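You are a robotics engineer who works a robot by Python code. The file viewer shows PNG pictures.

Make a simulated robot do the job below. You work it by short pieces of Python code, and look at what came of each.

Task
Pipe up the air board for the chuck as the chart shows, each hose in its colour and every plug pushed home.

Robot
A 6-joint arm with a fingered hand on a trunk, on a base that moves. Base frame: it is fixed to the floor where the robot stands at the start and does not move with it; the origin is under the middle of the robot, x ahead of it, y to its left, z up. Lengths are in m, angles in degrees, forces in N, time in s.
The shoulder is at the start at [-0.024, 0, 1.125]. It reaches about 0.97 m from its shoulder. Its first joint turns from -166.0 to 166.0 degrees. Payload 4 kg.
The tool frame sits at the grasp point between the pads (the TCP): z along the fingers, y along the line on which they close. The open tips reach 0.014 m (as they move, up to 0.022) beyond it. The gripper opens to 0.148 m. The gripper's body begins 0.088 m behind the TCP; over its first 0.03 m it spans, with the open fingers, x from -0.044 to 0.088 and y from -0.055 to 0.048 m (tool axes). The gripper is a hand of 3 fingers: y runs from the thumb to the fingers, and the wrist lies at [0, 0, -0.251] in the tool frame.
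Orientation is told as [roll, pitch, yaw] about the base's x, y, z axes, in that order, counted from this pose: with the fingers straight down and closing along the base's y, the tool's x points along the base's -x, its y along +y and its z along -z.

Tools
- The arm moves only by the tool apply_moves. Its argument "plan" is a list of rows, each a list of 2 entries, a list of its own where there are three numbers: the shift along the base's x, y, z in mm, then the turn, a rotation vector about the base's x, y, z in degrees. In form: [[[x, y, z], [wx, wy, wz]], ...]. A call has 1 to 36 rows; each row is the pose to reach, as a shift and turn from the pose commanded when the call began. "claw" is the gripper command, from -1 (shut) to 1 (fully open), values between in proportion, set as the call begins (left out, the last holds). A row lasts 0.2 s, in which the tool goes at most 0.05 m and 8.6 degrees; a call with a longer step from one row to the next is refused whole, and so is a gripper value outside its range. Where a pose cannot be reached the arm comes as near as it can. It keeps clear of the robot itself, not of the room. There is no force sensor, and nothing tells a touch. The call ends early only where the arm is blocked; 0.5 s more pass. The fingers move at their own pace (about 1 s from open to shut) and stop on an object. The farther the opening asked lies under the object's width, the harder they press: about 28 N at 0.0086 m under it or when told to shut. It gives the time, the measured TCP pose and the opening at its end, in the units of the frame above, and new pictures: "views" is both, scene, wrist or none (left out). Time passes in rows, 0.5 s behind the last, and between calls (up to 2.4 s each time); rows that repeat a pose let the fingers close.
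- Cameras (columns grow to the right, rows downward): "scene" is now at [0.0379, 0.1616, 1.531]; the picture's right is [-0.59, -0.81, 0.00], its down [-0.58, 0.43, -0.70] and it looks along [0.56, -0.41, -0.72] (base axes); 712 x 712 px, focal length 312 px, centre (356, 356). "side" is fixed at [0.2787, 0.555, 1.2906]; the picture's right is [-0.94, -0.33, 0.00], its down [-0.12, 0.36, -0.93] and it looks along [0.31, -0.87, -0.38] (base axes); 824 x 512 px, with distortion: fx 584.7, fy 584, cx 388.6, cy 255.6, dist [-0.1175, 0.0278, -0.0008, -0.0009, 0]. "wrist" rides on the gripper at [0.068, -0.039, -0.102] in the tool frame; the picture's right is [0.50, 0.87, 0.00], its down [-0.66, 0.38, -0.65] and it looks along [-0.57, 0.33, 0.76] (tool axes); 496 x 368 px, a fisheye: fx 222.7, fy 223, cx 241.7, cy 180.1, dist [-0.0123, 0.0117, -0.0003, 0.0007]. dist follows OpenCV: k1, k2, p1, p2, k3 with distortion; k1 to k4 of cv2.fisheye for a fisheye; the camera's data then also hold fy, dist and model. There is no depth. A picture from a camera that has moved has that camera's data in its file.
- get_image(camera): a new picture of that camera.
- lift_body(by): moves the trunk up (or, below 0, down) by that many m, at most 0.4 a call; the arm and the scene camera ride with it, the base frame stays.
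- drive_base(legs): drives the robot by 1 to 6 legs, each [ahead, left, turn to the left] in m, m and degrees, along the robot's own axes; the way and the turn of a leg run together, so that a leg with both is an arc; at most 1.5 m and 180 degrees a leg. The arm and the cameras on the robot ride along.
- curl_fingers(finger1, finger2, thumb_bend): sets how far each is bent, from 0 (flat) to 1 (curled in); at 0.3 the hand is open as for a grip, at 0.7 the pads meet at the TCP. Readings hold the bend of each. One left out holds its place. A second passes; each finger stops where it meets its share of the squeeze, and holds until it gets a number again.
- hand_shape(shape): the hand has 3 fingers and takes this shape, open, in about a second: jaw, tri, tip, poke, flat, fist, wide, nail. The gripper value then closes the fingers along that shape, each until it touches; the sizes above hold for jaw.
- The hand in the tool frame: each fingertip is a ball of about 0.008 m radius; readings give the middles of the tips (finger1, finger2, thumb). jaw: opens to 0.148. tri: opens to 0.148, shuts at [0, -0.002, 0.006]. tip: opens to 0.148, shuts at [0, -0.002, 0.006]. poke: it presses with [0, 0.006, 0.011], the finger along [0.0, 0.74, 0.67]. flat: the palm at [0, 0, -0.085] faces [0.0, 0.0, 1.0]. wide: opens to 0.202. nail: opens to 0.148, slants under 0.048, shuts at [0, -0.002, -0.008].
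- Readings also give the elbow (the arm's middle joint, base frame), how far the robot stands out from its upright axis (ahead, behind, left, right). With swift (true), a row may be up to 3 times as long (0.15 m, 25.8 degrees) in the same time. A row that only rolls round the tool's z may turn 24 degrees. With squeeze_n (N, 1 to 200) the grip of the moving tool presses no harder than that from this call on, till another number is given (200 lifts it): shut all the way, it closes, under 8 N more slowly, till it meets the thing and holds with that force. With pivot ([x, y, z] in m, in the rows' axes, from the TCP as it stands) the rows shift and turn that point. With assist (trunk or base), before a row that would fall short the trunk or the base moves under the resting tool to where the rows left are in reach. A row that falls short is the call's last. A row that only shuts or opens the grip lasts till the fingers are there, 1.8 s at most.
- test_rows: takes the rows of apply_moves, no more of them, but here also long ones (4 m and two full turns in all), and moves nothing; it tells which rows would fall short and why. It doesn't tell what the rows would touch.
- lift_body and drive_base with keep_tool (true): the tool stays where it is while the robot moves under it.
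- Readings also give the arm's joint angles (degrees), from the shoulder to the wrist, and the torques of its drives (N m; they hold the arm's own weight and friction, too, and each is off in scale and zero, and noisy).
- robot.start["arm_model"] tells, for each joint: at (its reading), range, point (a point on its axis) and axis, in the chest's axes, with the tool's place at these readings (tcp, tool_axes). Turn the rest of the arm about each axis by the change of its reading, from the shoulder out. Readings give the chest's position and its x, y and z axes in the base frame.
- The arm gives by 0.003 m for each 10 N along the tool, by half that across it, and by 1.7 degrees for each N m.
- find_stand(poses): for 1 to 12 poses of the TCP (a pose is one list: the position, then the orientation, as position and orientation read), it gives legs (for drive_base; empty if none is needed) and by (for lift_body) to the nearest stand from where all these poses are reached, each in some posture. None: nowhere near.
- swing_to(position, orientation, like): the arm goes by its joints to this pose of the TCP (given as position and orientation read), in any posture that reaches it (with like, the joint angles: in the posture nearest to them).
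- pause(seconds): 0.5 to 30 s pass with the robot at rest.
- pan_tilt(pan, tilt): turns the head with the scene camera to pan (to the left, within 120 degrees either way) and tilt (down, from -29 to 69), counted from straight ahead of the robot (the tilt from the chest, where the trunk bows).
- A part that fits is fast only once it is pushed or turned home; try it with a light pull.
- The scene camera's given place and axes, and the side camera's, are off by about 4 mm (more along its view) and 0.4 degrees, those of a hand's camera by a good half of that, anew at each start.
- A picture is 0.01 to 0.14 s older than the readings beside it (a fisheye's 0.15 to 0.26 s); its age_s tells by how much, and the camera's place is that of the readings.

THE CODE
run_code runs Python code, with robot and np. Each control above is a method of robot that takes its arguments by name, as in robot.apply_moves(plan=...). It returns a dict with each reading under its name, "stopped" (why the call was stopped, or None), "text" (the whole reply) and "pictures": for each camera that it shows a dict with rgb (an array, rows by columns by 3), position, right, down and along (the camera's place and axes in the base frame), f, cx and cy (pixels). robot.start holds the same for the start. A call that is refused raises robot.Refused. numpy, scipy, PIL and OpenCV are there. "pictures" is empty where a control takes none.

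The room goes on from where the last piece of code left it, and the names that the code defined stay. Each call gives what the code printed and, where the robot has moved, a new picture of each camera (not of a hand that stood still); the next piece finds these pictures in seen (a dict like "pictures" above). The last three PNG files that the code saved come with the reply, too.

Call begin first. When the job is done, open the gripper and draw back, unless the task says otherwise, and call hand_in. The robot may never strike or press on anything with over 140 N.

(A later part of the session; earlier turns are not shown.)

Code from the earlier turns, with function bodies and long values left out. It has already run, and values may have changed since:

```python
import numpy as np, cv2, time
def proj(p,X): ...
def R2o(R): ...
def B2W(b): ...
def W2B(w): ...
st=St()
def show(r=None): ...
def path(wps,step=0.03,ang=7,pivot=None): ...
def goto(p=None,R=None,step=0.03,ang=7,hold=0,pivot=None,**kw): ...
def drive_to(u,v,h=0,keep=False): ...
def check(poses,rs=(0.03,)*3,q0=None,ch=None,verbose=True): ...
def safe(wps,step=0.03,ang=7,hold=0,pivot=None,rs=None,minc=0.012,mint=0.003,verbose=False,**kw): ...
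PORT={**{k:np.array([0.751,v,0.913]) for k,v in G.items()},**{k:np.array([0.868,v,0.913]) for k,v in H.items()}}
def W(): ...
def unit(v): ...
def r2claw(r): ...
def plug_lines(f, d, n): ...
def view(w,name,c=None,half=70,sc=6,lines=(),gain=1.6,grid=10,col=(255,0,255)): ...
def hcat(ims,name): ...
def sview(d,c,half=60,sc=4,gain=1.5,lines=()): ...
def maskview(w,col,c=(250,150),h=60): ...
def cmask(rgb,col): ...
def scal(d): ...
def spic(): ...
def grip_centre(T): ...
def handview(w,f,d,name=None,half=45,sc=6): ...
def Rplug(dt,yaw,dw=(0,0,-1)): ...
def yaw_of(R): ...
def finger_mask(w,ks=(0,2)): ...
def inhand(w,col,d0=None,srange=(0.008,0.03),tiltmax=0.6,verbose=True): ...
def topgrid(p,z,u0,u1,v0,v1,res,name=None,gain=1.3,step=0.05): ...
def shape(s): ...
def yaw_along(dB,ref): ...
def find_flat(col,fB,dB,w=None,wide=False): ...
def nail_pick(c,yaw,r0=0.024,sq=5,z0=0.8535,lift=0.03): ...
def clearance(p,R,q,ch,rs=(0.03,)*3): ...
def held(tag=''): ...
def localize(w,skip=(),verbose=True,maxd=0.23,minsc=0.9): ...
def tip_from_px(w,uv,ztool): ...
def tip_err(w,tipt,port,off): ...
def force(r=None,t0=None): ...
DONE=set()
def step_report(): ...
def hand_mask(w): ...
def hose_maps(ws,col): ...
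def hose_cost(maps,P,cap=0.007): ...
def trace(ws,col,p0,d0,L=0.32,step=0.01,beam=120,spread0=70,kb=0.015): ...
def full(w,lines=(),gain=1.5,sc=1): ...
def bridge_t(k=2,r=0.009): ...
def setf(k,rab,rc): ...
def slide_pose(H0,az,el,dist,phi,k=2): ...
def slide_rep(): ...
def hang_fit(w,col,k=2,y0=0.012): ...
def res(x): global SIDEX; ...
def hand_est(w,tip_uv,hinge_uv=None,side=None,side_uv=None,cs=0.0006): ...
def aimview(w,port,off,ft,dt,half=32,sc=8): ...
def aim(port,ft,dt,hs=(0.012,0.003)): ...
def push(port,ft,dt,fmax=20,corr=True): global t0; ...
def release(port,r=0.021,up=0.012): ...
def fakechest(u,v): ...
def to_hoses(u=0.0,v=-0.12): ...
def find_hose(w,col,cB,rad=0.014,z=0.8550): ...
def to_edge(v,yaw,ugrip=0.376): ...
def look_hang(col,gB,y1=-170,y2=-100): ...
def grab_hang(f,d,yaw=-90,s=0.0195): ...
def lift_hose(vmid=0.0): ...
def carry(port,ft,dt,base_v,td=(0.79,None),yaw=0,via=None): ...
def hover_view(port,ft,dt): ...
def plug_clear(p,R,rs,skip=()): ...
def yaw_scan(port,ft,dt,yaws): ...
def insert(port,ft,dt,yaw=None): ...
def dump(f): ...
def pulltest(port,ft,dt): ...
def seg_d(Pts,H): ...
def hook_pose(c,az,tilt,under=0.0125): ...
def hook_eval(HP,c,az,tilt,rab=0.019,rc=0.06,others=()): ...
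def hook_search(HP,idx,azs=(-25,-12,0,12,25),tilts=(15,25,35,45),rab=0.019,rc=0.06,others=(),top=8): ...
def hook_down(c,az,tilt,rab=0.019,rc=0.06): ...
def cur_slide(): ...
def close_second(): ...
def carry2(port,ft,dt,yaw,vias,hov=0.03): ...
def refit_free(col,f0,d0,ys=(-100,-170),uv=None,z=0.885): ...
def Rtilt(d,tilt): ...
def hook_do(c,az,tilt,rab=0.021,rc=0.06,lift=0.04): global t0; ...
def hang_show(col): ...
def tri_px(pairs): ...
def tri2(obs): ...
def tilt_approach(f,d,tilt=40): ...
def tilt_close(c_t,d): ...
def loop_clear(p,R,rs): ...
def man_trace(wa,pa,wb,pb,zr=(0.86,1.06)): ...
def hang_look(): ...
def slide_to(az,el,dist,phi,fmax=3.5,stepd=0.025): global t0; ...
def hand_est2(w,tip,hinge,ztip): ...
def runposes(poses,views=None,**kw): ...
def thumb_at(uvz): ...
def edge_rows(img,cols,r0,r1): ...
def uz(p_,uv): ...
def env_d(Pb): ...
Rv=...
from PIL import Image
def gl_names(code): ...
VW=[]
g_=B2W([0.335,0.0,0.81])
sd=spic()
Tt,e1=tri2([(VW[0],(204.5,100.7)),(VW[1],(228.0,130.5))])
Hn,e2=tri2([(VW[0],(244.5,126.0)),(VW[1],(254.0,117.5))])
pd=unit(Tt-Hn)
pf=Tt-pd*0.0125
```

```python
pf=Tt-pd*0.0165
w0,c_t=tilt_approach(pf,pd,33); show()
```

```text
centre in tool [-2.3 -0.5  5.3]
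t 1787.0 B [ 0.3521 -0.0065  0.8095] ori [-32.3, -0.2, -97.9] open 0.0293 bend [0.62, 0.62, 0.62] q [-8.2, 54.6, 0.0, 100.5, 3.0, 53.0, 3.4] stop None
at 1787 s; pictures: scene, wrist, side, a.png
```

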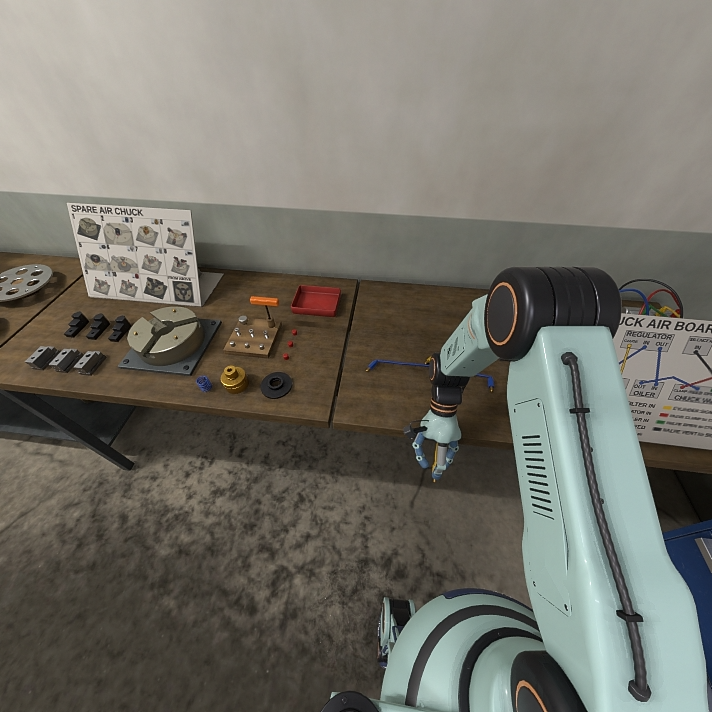

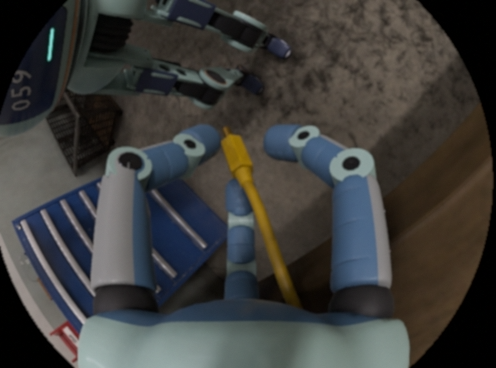

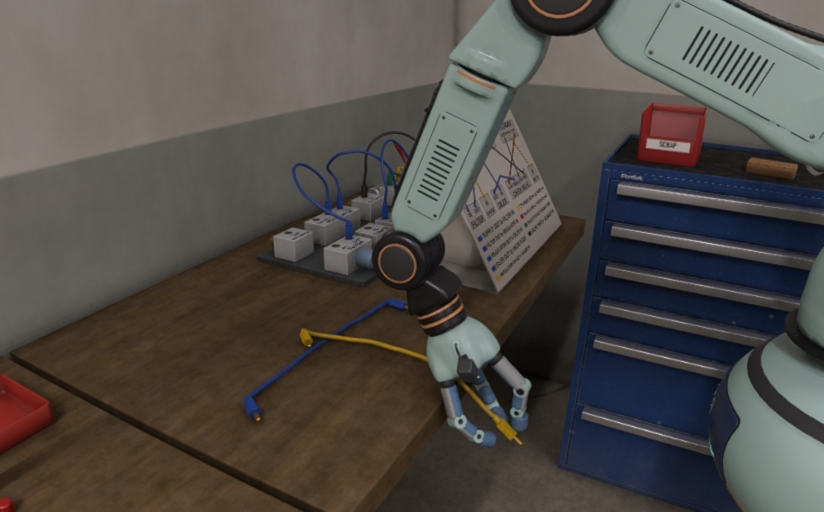

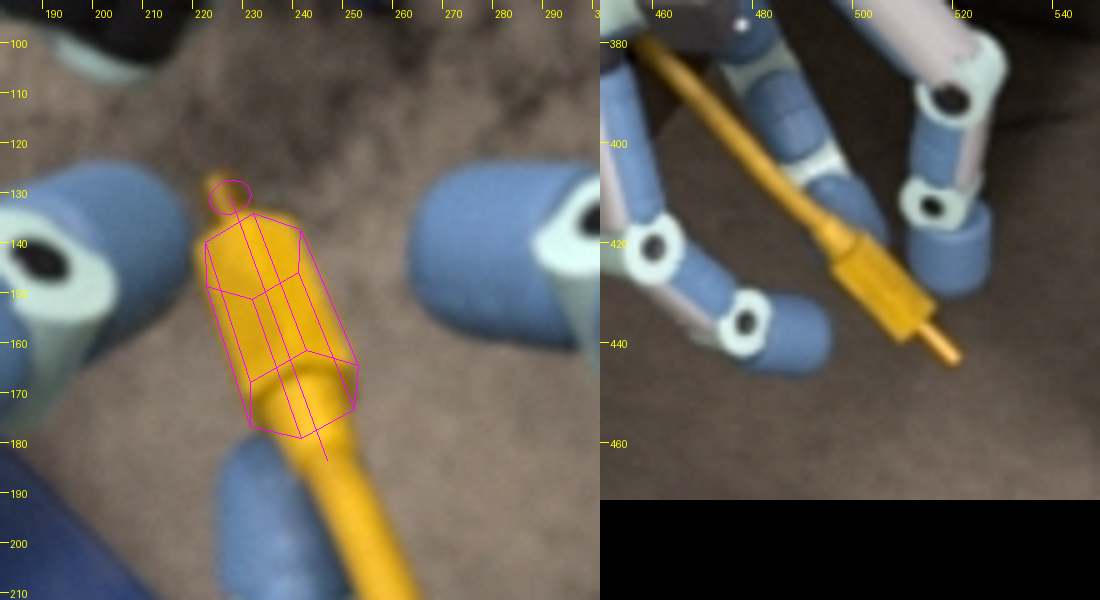

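```python
R_=Rtilt(pd,30); c_=pf-pd*0.0195; p_=c_-R_@np.array([0,-0.002,0.005])
goto(p_,R_,step=0.004,ang=2,hold=2); w0=W(); c_t=w0['tR'].T@(c_-w0['tp']); print(c_t*1000); show()
w=tilt_close(c_t,pd); show()
```

```text
[-1.8302 -1.3821  5.3186]
t 1788.2 B [ 0.352  -0.0066  0.8086] ori [-29.9, -0.1, -97.5] open 0.0301 bend [0.62, 0.62, 0.62] q [-8.3, 53.5, 0.0, 102.5, 2.8, 49.9, 3.4] stop None
held  c [1.6 1.  5.4] rad 12.7 open 0.0116
held  c [1.7 2.2 5.2] rad 12.0 open 0.0113
held  c [0.  1.3 5.1] rad 11.1 open 0.011
t 1795.8 B [0.3619 0.011  0.899 ] ori [-0.3, -0.1, -100.0] open 0.011 bend [0.68, 0.68, 0.67] q [-12.7, 28.3, 0.0, 129.1, -2.9, 19.0, 15.1] stop None
at 1796 s; pictures: scene, wrist, side, a.png
```

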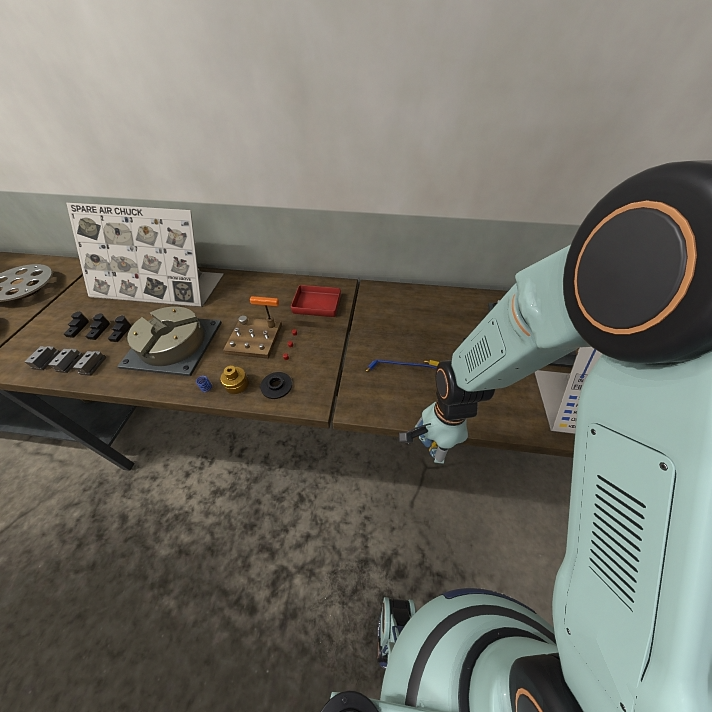

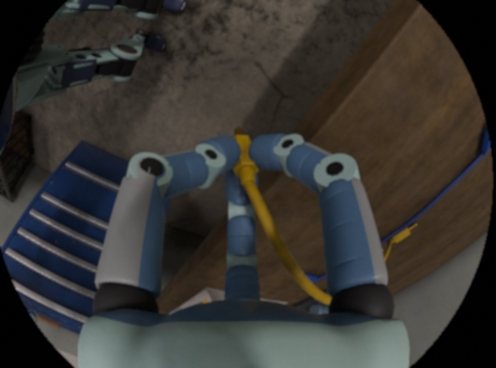

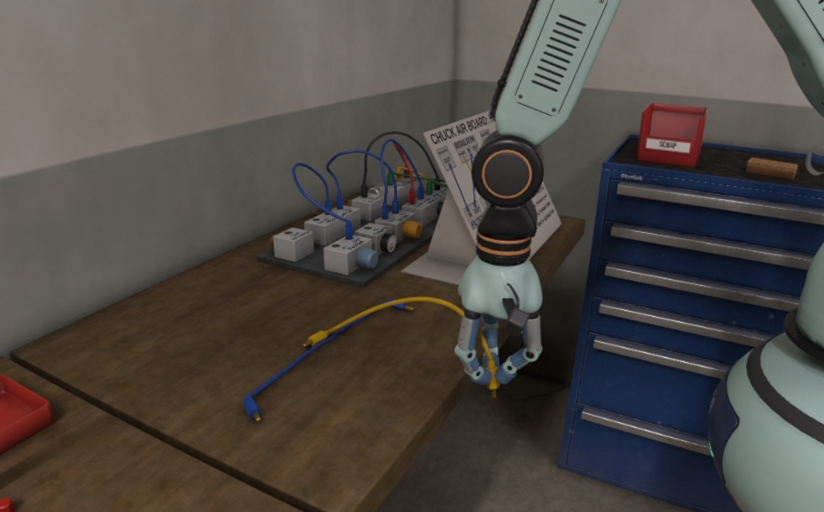

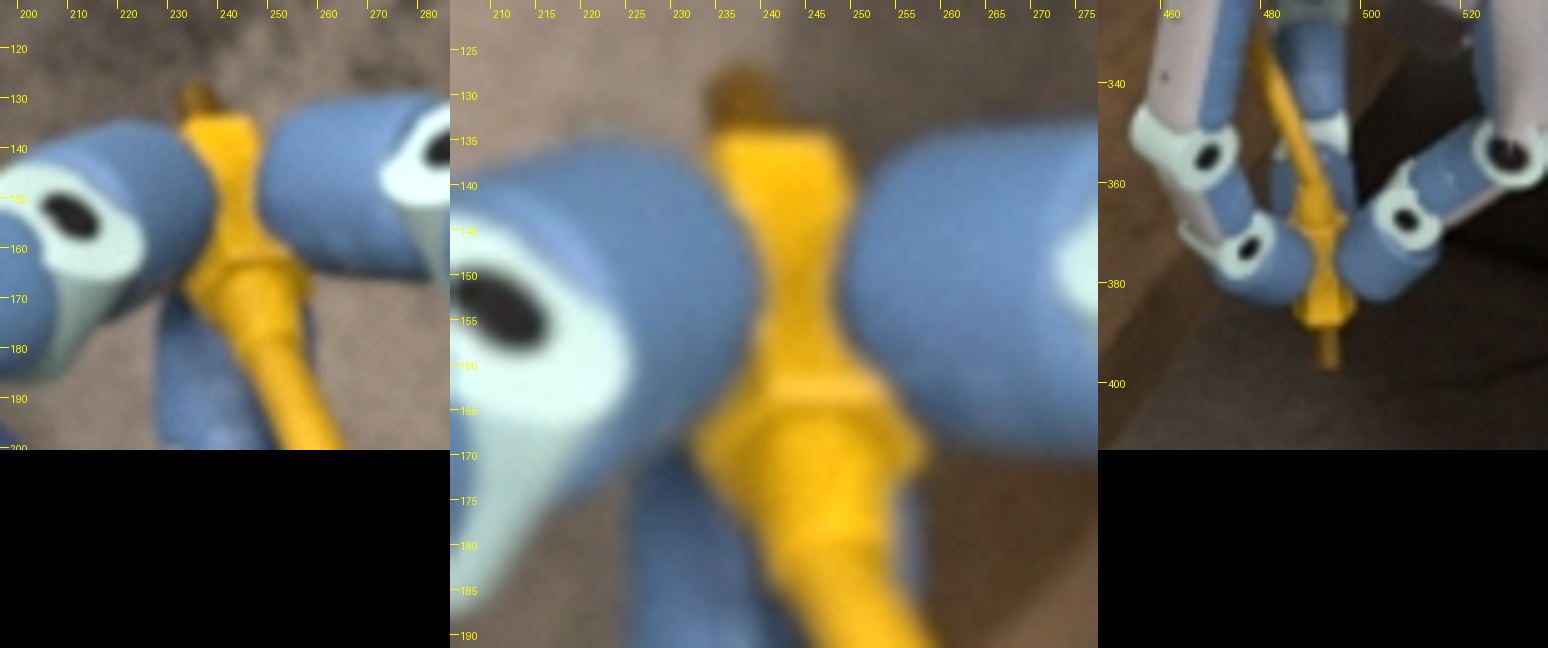

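```python
sd=spic()
X_,e_=tri2([(w,(237.8,130.0)),(sd,(493.8,396.5))]); zt=(w['tR'].T@(X_-w['tp'])); print(e_, zt*1000)
ft,dt=hand_est2(w,(237.8,130.0),(247.3,181.0),zt[2])
safe([(B2W([0.40,0.01,1.05]),Rv(-90)),(B2W([0.43,0.01,1.17]),Rv(-90))],step=0.02)
held()
safe([(B2W([0.47,0.0,1.24]),Rv(-10))],step=0.02,ang=4,hold=2)
held()
drive_to(0.272,-0.15,0)
safe([(B2W([0.78,-0.08,1.24]),Rv(-10))],step=0.02)
drive_to(0.272,-0.29,0); show(); held()
yaw_scan('reg_g',ft,dt,[-70,-60,-50,-40,-30])
```

```text
[[0.1, 0.0], [0.1, 0.0]] [ 1.2795 -4.1076 38.1951]
tip [ 1.3 -4.2 38.2] d [ 0.033 -0.153  0.988]
held  c [0.7 1.9 5.3] rad 11.6 open 0.011
held  c [0.5 1.2 4.5] rad 10.9 open 0.0109
base (array([ 0.2707, -0.1508]), -0.5) None chest [ 0.2361 -0.1523  1.17  ] [0.526, 0.26, 0.334, 0.26]
base (array([ 0.271 , -0.2924]), -0.5) None chest [ 0.2362 -0.2931  1.1704] [0.562, 0.26, 0.335, 0.26]
t 1811.2 B [ 0.7805 -0.2188  1.2371] ori [0.1, -0.1, -20.1] open 0.0108 bend [0.69, 0.69, 0.67] q [-9.2, 17.3, 0.0, 77.4, -0.6, 81.2, -71.2] stop None
held  c [0.4 1.1 4.5] rad 11.6 open 0.0108
plug clearance by yaw -70:15/16 -60:20/20 -50:17/17 -40:12/12 -30:7/6
at 1811 s; pictures: scene, wrist, side
```

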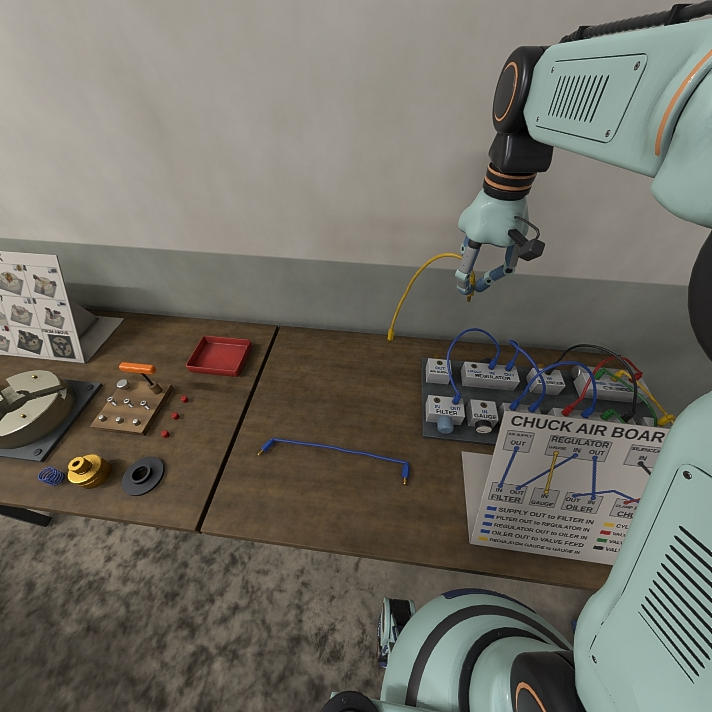

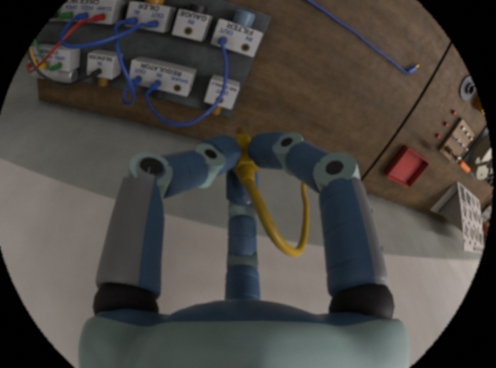

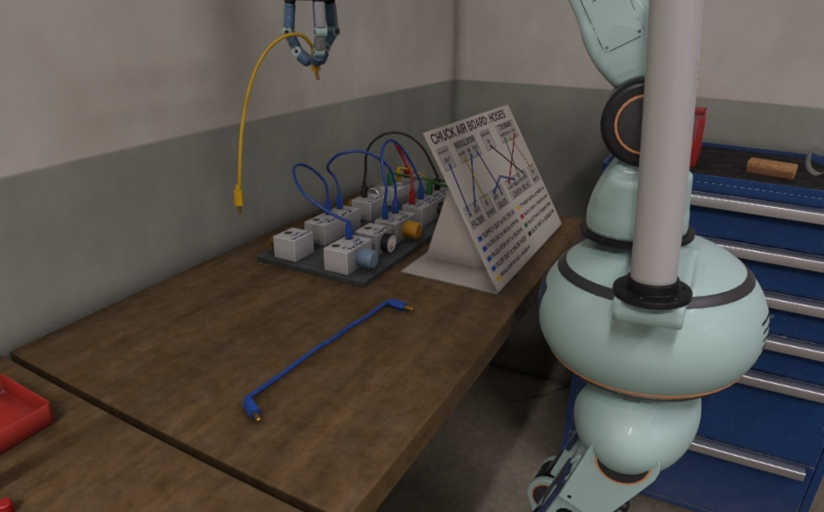

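```python
safe([(B2W([0.77,-0.17,1.20]),Rv(20)),(B2W([0.77,-0.15,1.05]),Rv(20))],step=0.015,ang=4,hold=1)
safe([(B2W([0.80,-0.30,1.045]),Rv(-15))],step=0.015,ang=4,hold=2)
held(); show()
```

```text
held  c [0.8 0.8 5. ] rad 11.1 open 0.0108
t 1820.6 B [ 0.7985 -0.3039  1.0467] ori [-0.1, 0.2, -24.9] open 0.0108 bend [0.68, 0.69, 0.67] q [0.2, 27.7, 0.0, 93.6, 0.0, 54.9, -76.0] stop None
at 1821 s; pictures: scene, wrist, side
```

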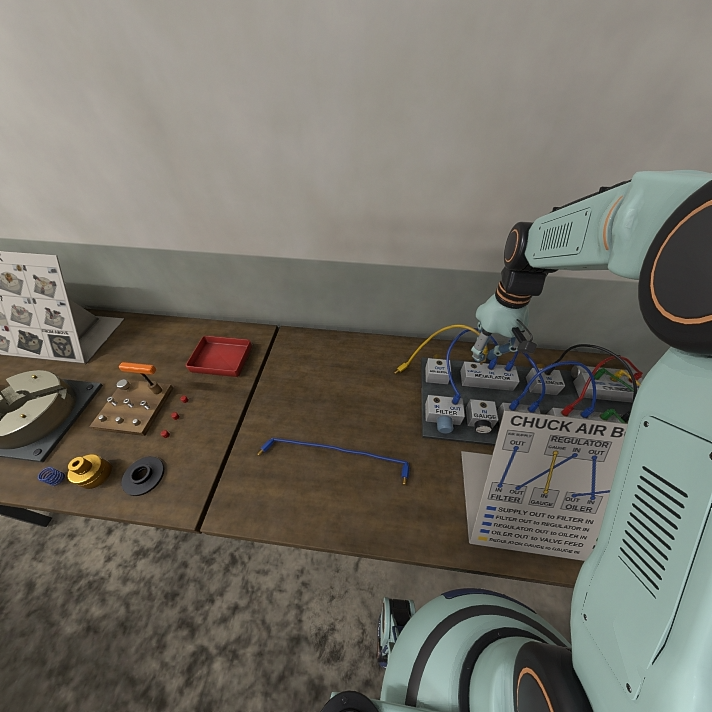

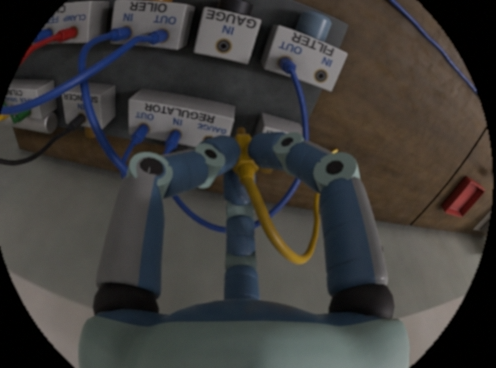

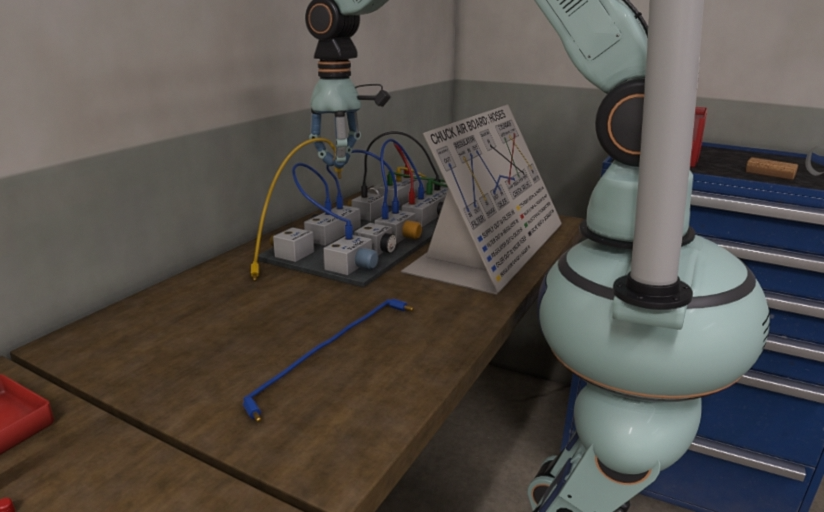

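```python
w=W()
Rp=Rplug(dt,-48)
hp_=B2W(PORT['reg_g']+[0,0,0.026])-Rp@(ft+0.014*dt)
mid=hp_+B2W([-0.042,0.004,0.004])
print(loop_clear(mid,Rp,(0.012,)*3),loop_clear(hp_,Rp,(0.012,)*3))
t0=np.array(st.r['joint torques'])
safe([(mid+B2W([-0.01,0.005,0.025]),Rplug(dt,-35)),(mid,Rp)],step=0.01,ang=4,hold=1)
safe([(hp_,Rp)],step=0.006,hold=2)
held()
w=hover_view('reg_g',ft,dt)
sd=spic()
hcat([Image.open('a.png').copy(),sview(sd,st.p,half=55,sc=7,gain=2.0)],'a.png'); show()
```

```text
{'green': 288, 'yellow1': 330, 'red': 170, 'black': 167, 'blue1': 50, 'blueD': 13} {'green': 275, 'yellow1': 318, 'red': 176, 'black': 151, 'blue1': 38, 'blueD': 6}
held  c [1.  1.3 4.8] rad 11.9 open 0.0114
loc ['supply', 'reg_g'] [[-0.8, 0.1], [-0.6, -0.7]] -> [-0.67 -0.38]
t 1826.6 B [ 0.8696 -0.3305  0.9733] ori [8.7, -2.0, -58.2] open 0.0114 bend [0.68, 0.69, 0.67] q [4.8, 39.3, 0.0, 87.1, 8.1, 42.4, -53.0] stop None
at 1827 s; pictures: scene, wrist, side, a.png
```

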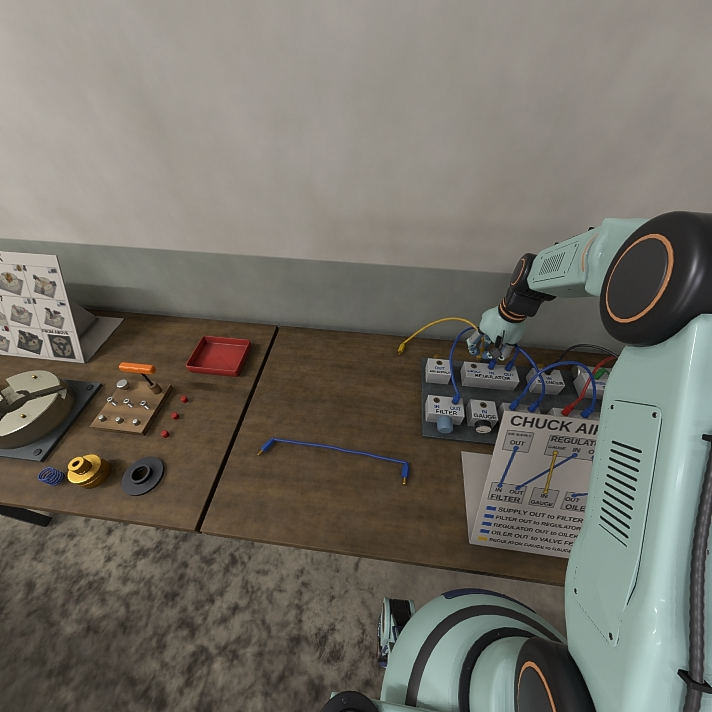

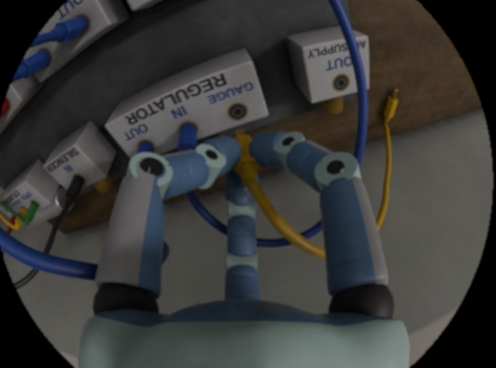

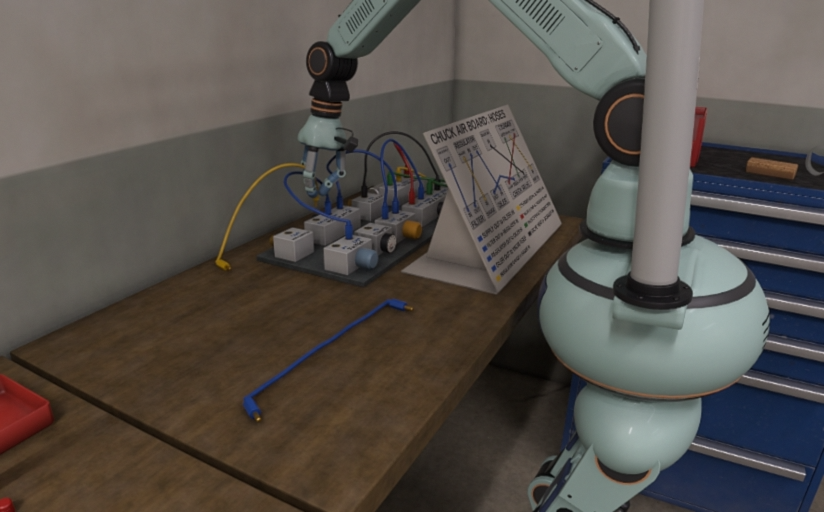

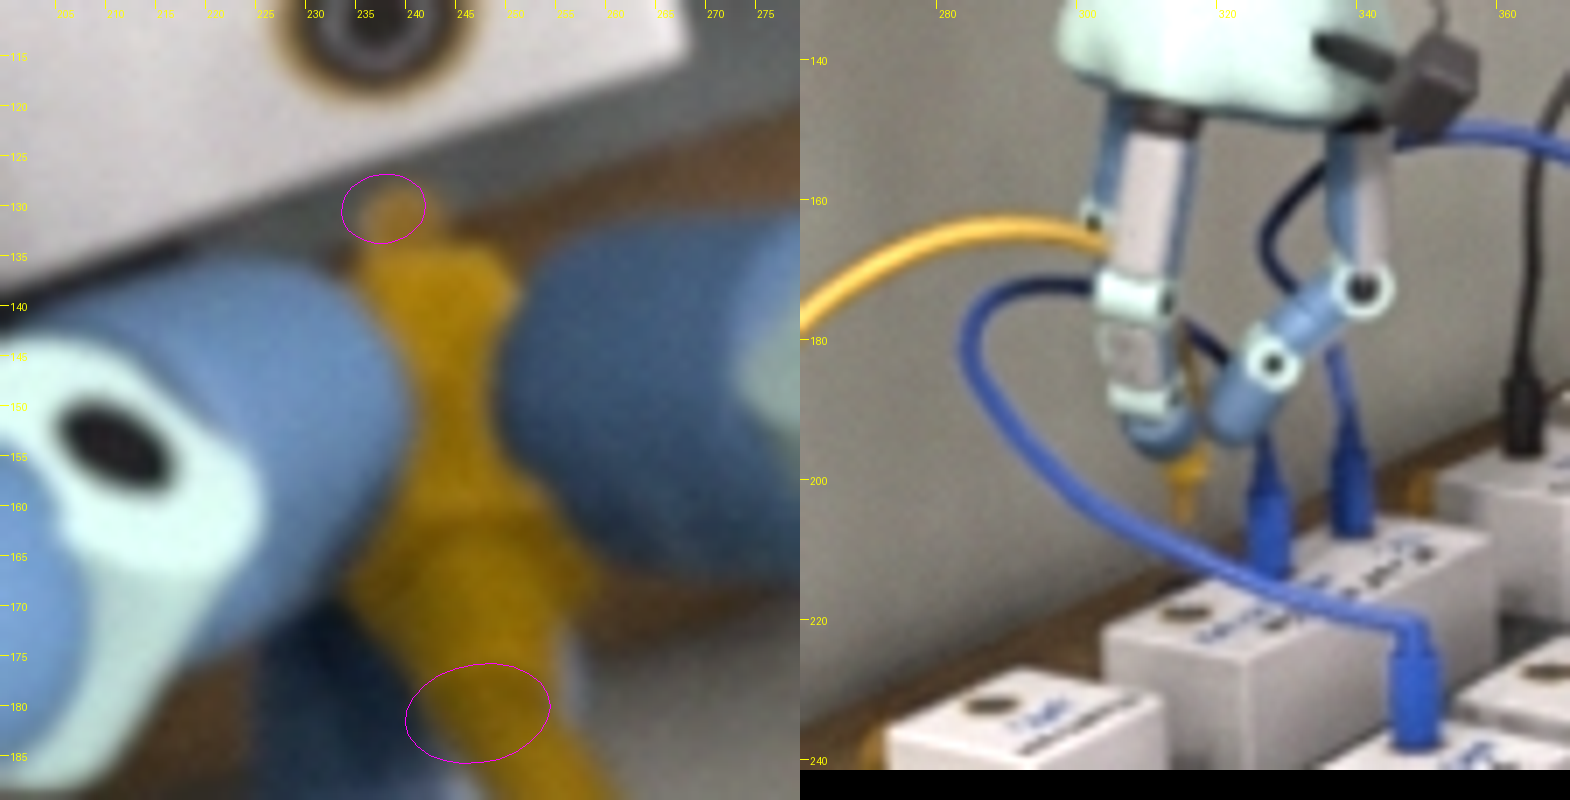

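```python
X_,e_=tri2([(w,(239.8,131.5)),(sd,(315.3,206.0))]); zt=(w['tR'].T@(X_-w['tp'])); print(e_, zt*1000)
ft,dt=hand_est2(w,(239.8,131.5),(248.3,178.5),0.0382)
_f,_d=hand_est(w,(239.8,131.5),(248.3,178.5))
Rp=Rplug(dt,-48)
safe([(B2W(PORT['reg_g']+[0,0,0.018])-Rp@(ft+0.014*dt),Rp)],step=0.006,ang=3,hold=2)
w=hover_view('reg_g',ft,dt)
sd=spic()
hcat([Image.open('a.png').copy(),sview(sd,st.p,half=30,sc=13,gain=2.0)],'a.png'); held()
```

```text
[[0.6, 0.7], [0.3, 0.2]] [ 0.3275 -1.4894 38.8801]
tip [ 0.9 -2.3 38.2] d [-0.015 -0.104  0.994]
tip [ 0.9 -2.4 38.8] d [-0.007 -0.11   0.994] tilt 6.3 s 20.2 res 0.4
loc ['supply', 'reg_g'] [[-0.8, -1.5], [-0.8, -0.5]] -> [-0.81 -0.89]
held  c [1.  1.3 4.8] rad 11.9 open 0.0114
at 1828 s; pictures: scene, wrist, side, a.png
```

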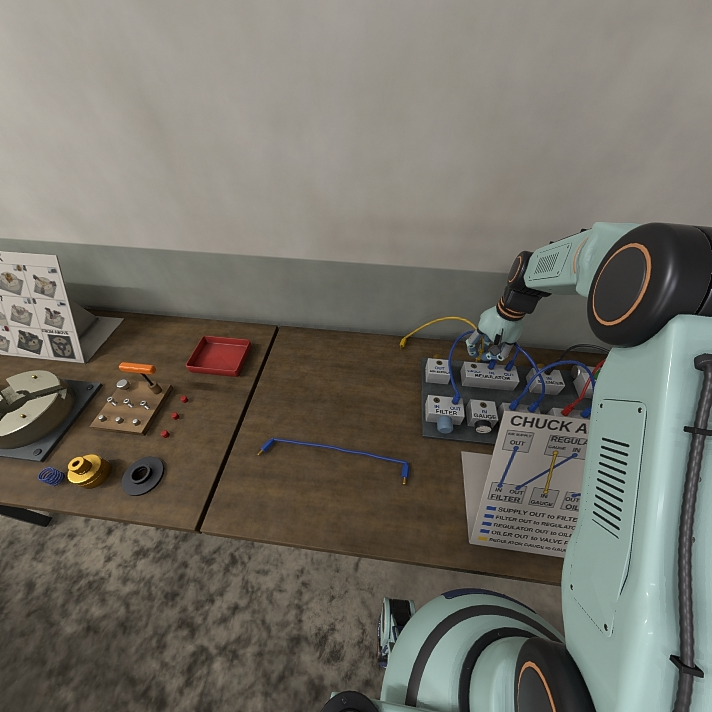

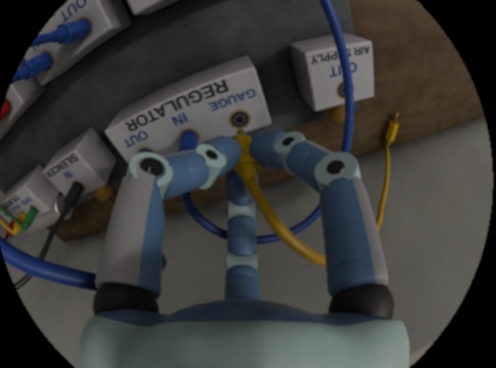

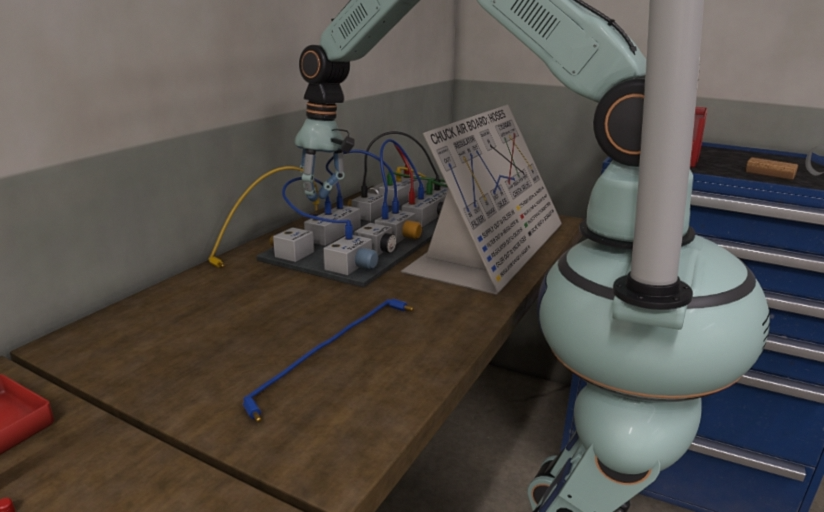

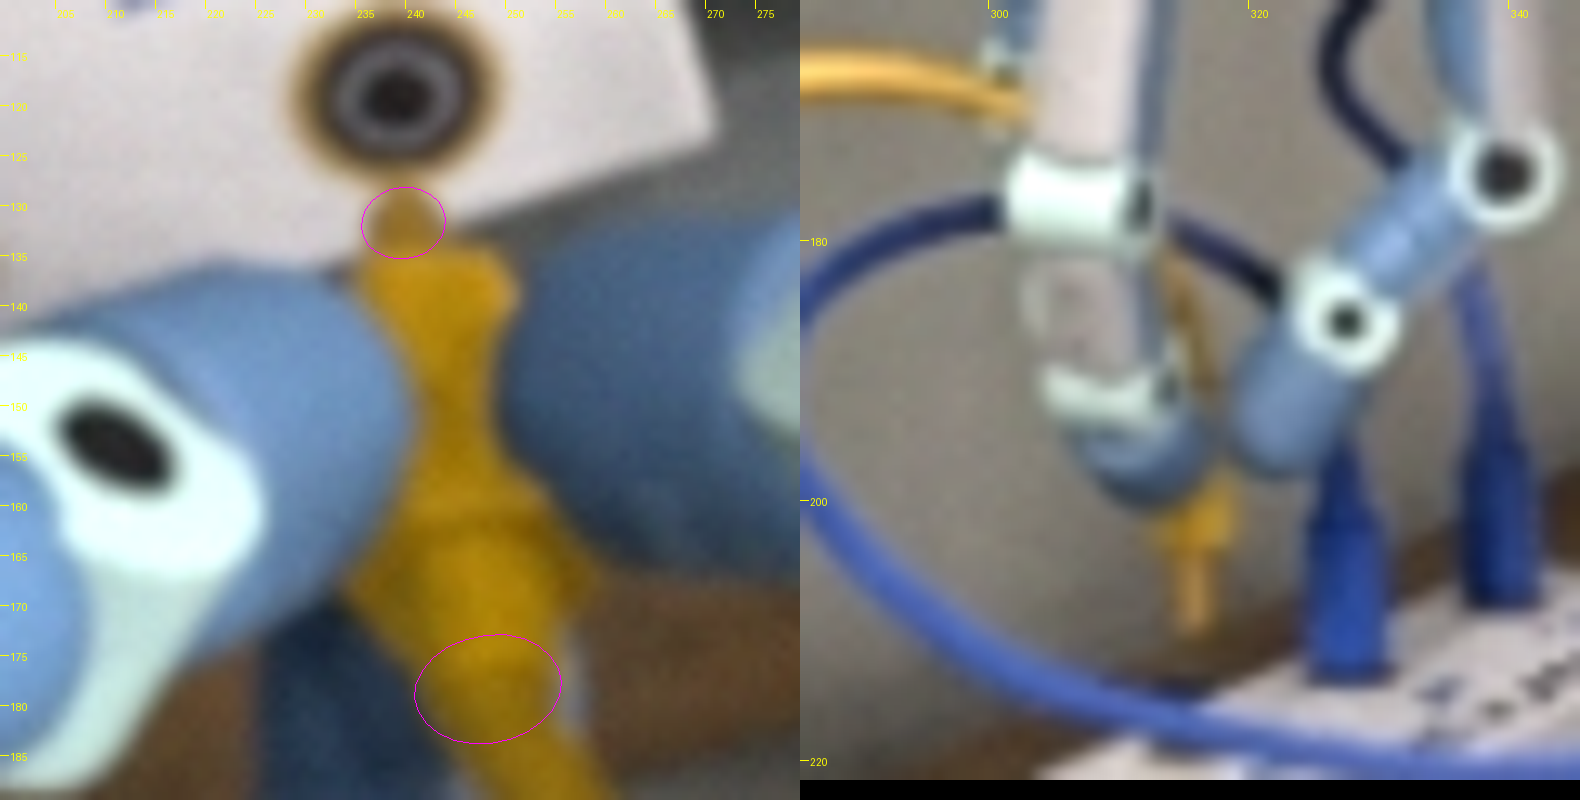

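```python
DONE.add('supply')
try:
    ok=insert('reg_g',ft,dt); print(ok)
finally:
    DONE.discard('supply')
show()
```

```text
loc ['reg_g'] [[-0.9, -0.5]] -> [-0.86 -0.49]
err [-0.7 -1.  19.9]
loc ['reg_g'] [[-0.1, 0.4]] -> [-0.13  0.37]
err [ 0.8 -0.8 12.5]
no ports seen
err [-1.1 -2.6  2.5]
no ports seen
err [0.1222 0.89   2.8168]
push depth:F 0.7:-0(0,0) 2.5:-1(0,0) 3.1:2(0,-1) 3.4:3(0,-1) 7.1:4(0,-1) 8.9:5(0,-1) 9.2:6(0,-2) 9.5:9(-0,-2) 11.3:13(-1,-2) 11.8:13(-1,-2) 15.0:12(-1,-1) 15.2:15(-1,-2) 16.2:21(-1,-2)
held  c [1.4 0.5 4.4] rad 11.1 open 0.0116
pull depth:F 15.1:-1 14.9:-3 14.7:-6 13.0:-6 12.8:-8 15.3:10 14.8:-2 HOLDS
True
t 1846.4 B [ 0.8734 -0.3279  0.9416] ori [6.0, 0.5, -58.3] open 0.0258 bend [0.63, 0.63, 0.63] q [4.5, 44.5, 0.0, 82.4, 7.2, 45.7, -51.8] stop None
at 1846 s; pictures: scene, wrist, side, a.png
```

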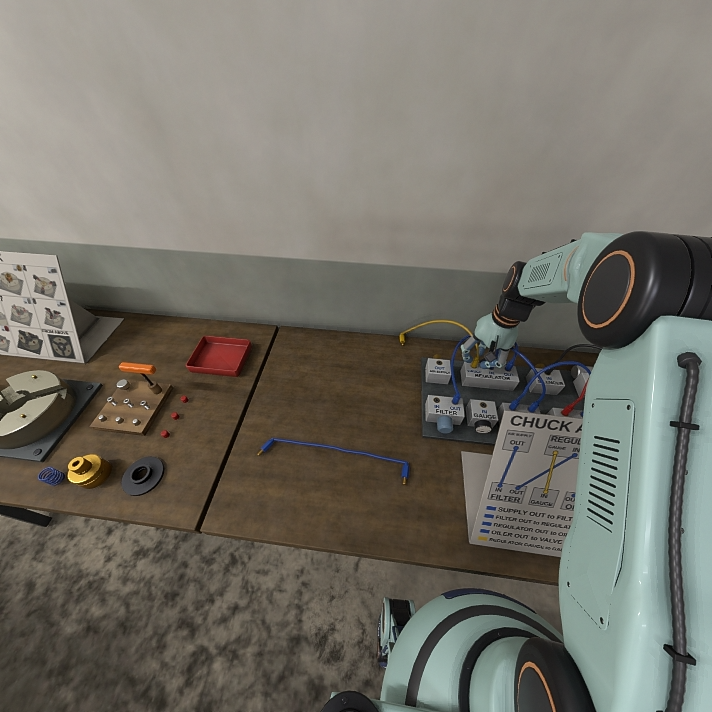

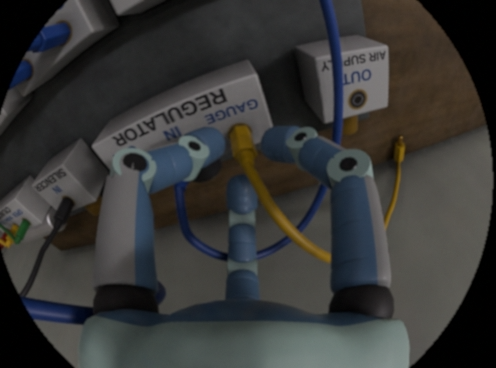

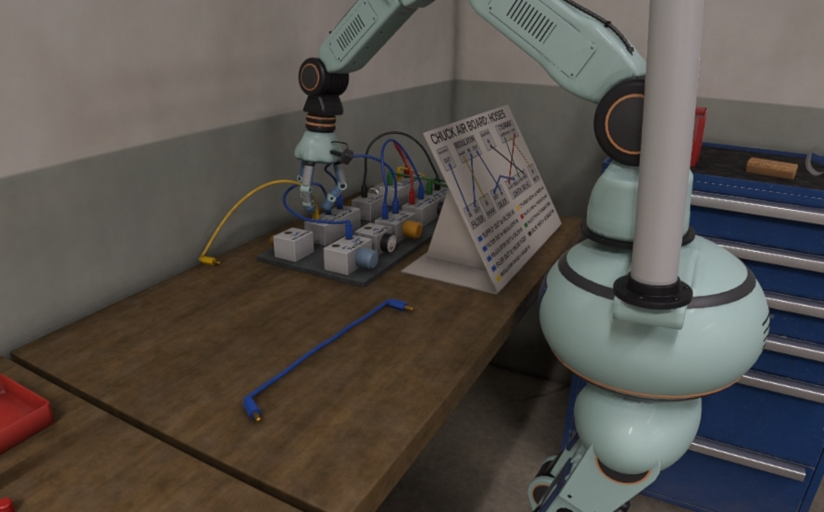

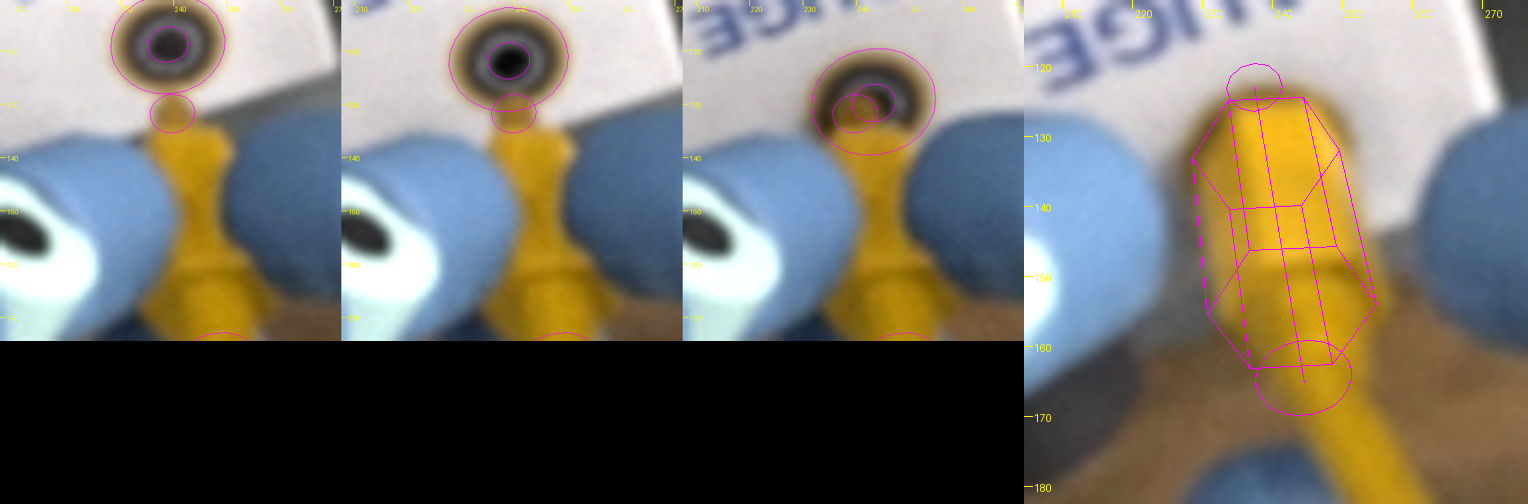

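```python
goto(claw=r2claw(0.028),hold=2)
pB=W2B(st.cp)
safe([(B2W([pB[0],pB[1],1.00]),st.cR),(B2W([pB[0]-0.01,pB[1]+0.005,1.05]),Rv(-50)),(B2W([pB[0]-0.02,pB[1]+0.02,1.10]),Rv(-55))],step=0.012)
safe([(B2W([0.85,-0.21,1.11]),Rv(-70))],claw=0.6,hold=3,rs=(0.07,)*3); wa=W()
safe([(B2W([0.87,-0.20,1.11]),Rv(-170))],hold=3,rs=(0.07,)*3); wb=W()
sd=spic()
H0=B2W(PORT['reg_g']+[0,0,0.035])
hcat([view(wa,None,c=(255,150),half=100,sc=4,gain=1.8),view(wb,None,c=(300,95),half=95,sc=4,gain=1.8)],'a.png')
sview(sd,B2W([0.91,-0.23,0.94]),half=80,sc=6).save('b.png')
```

```text
at 1857 s; pictures: scene, wrist, side, a.png, b.png
```

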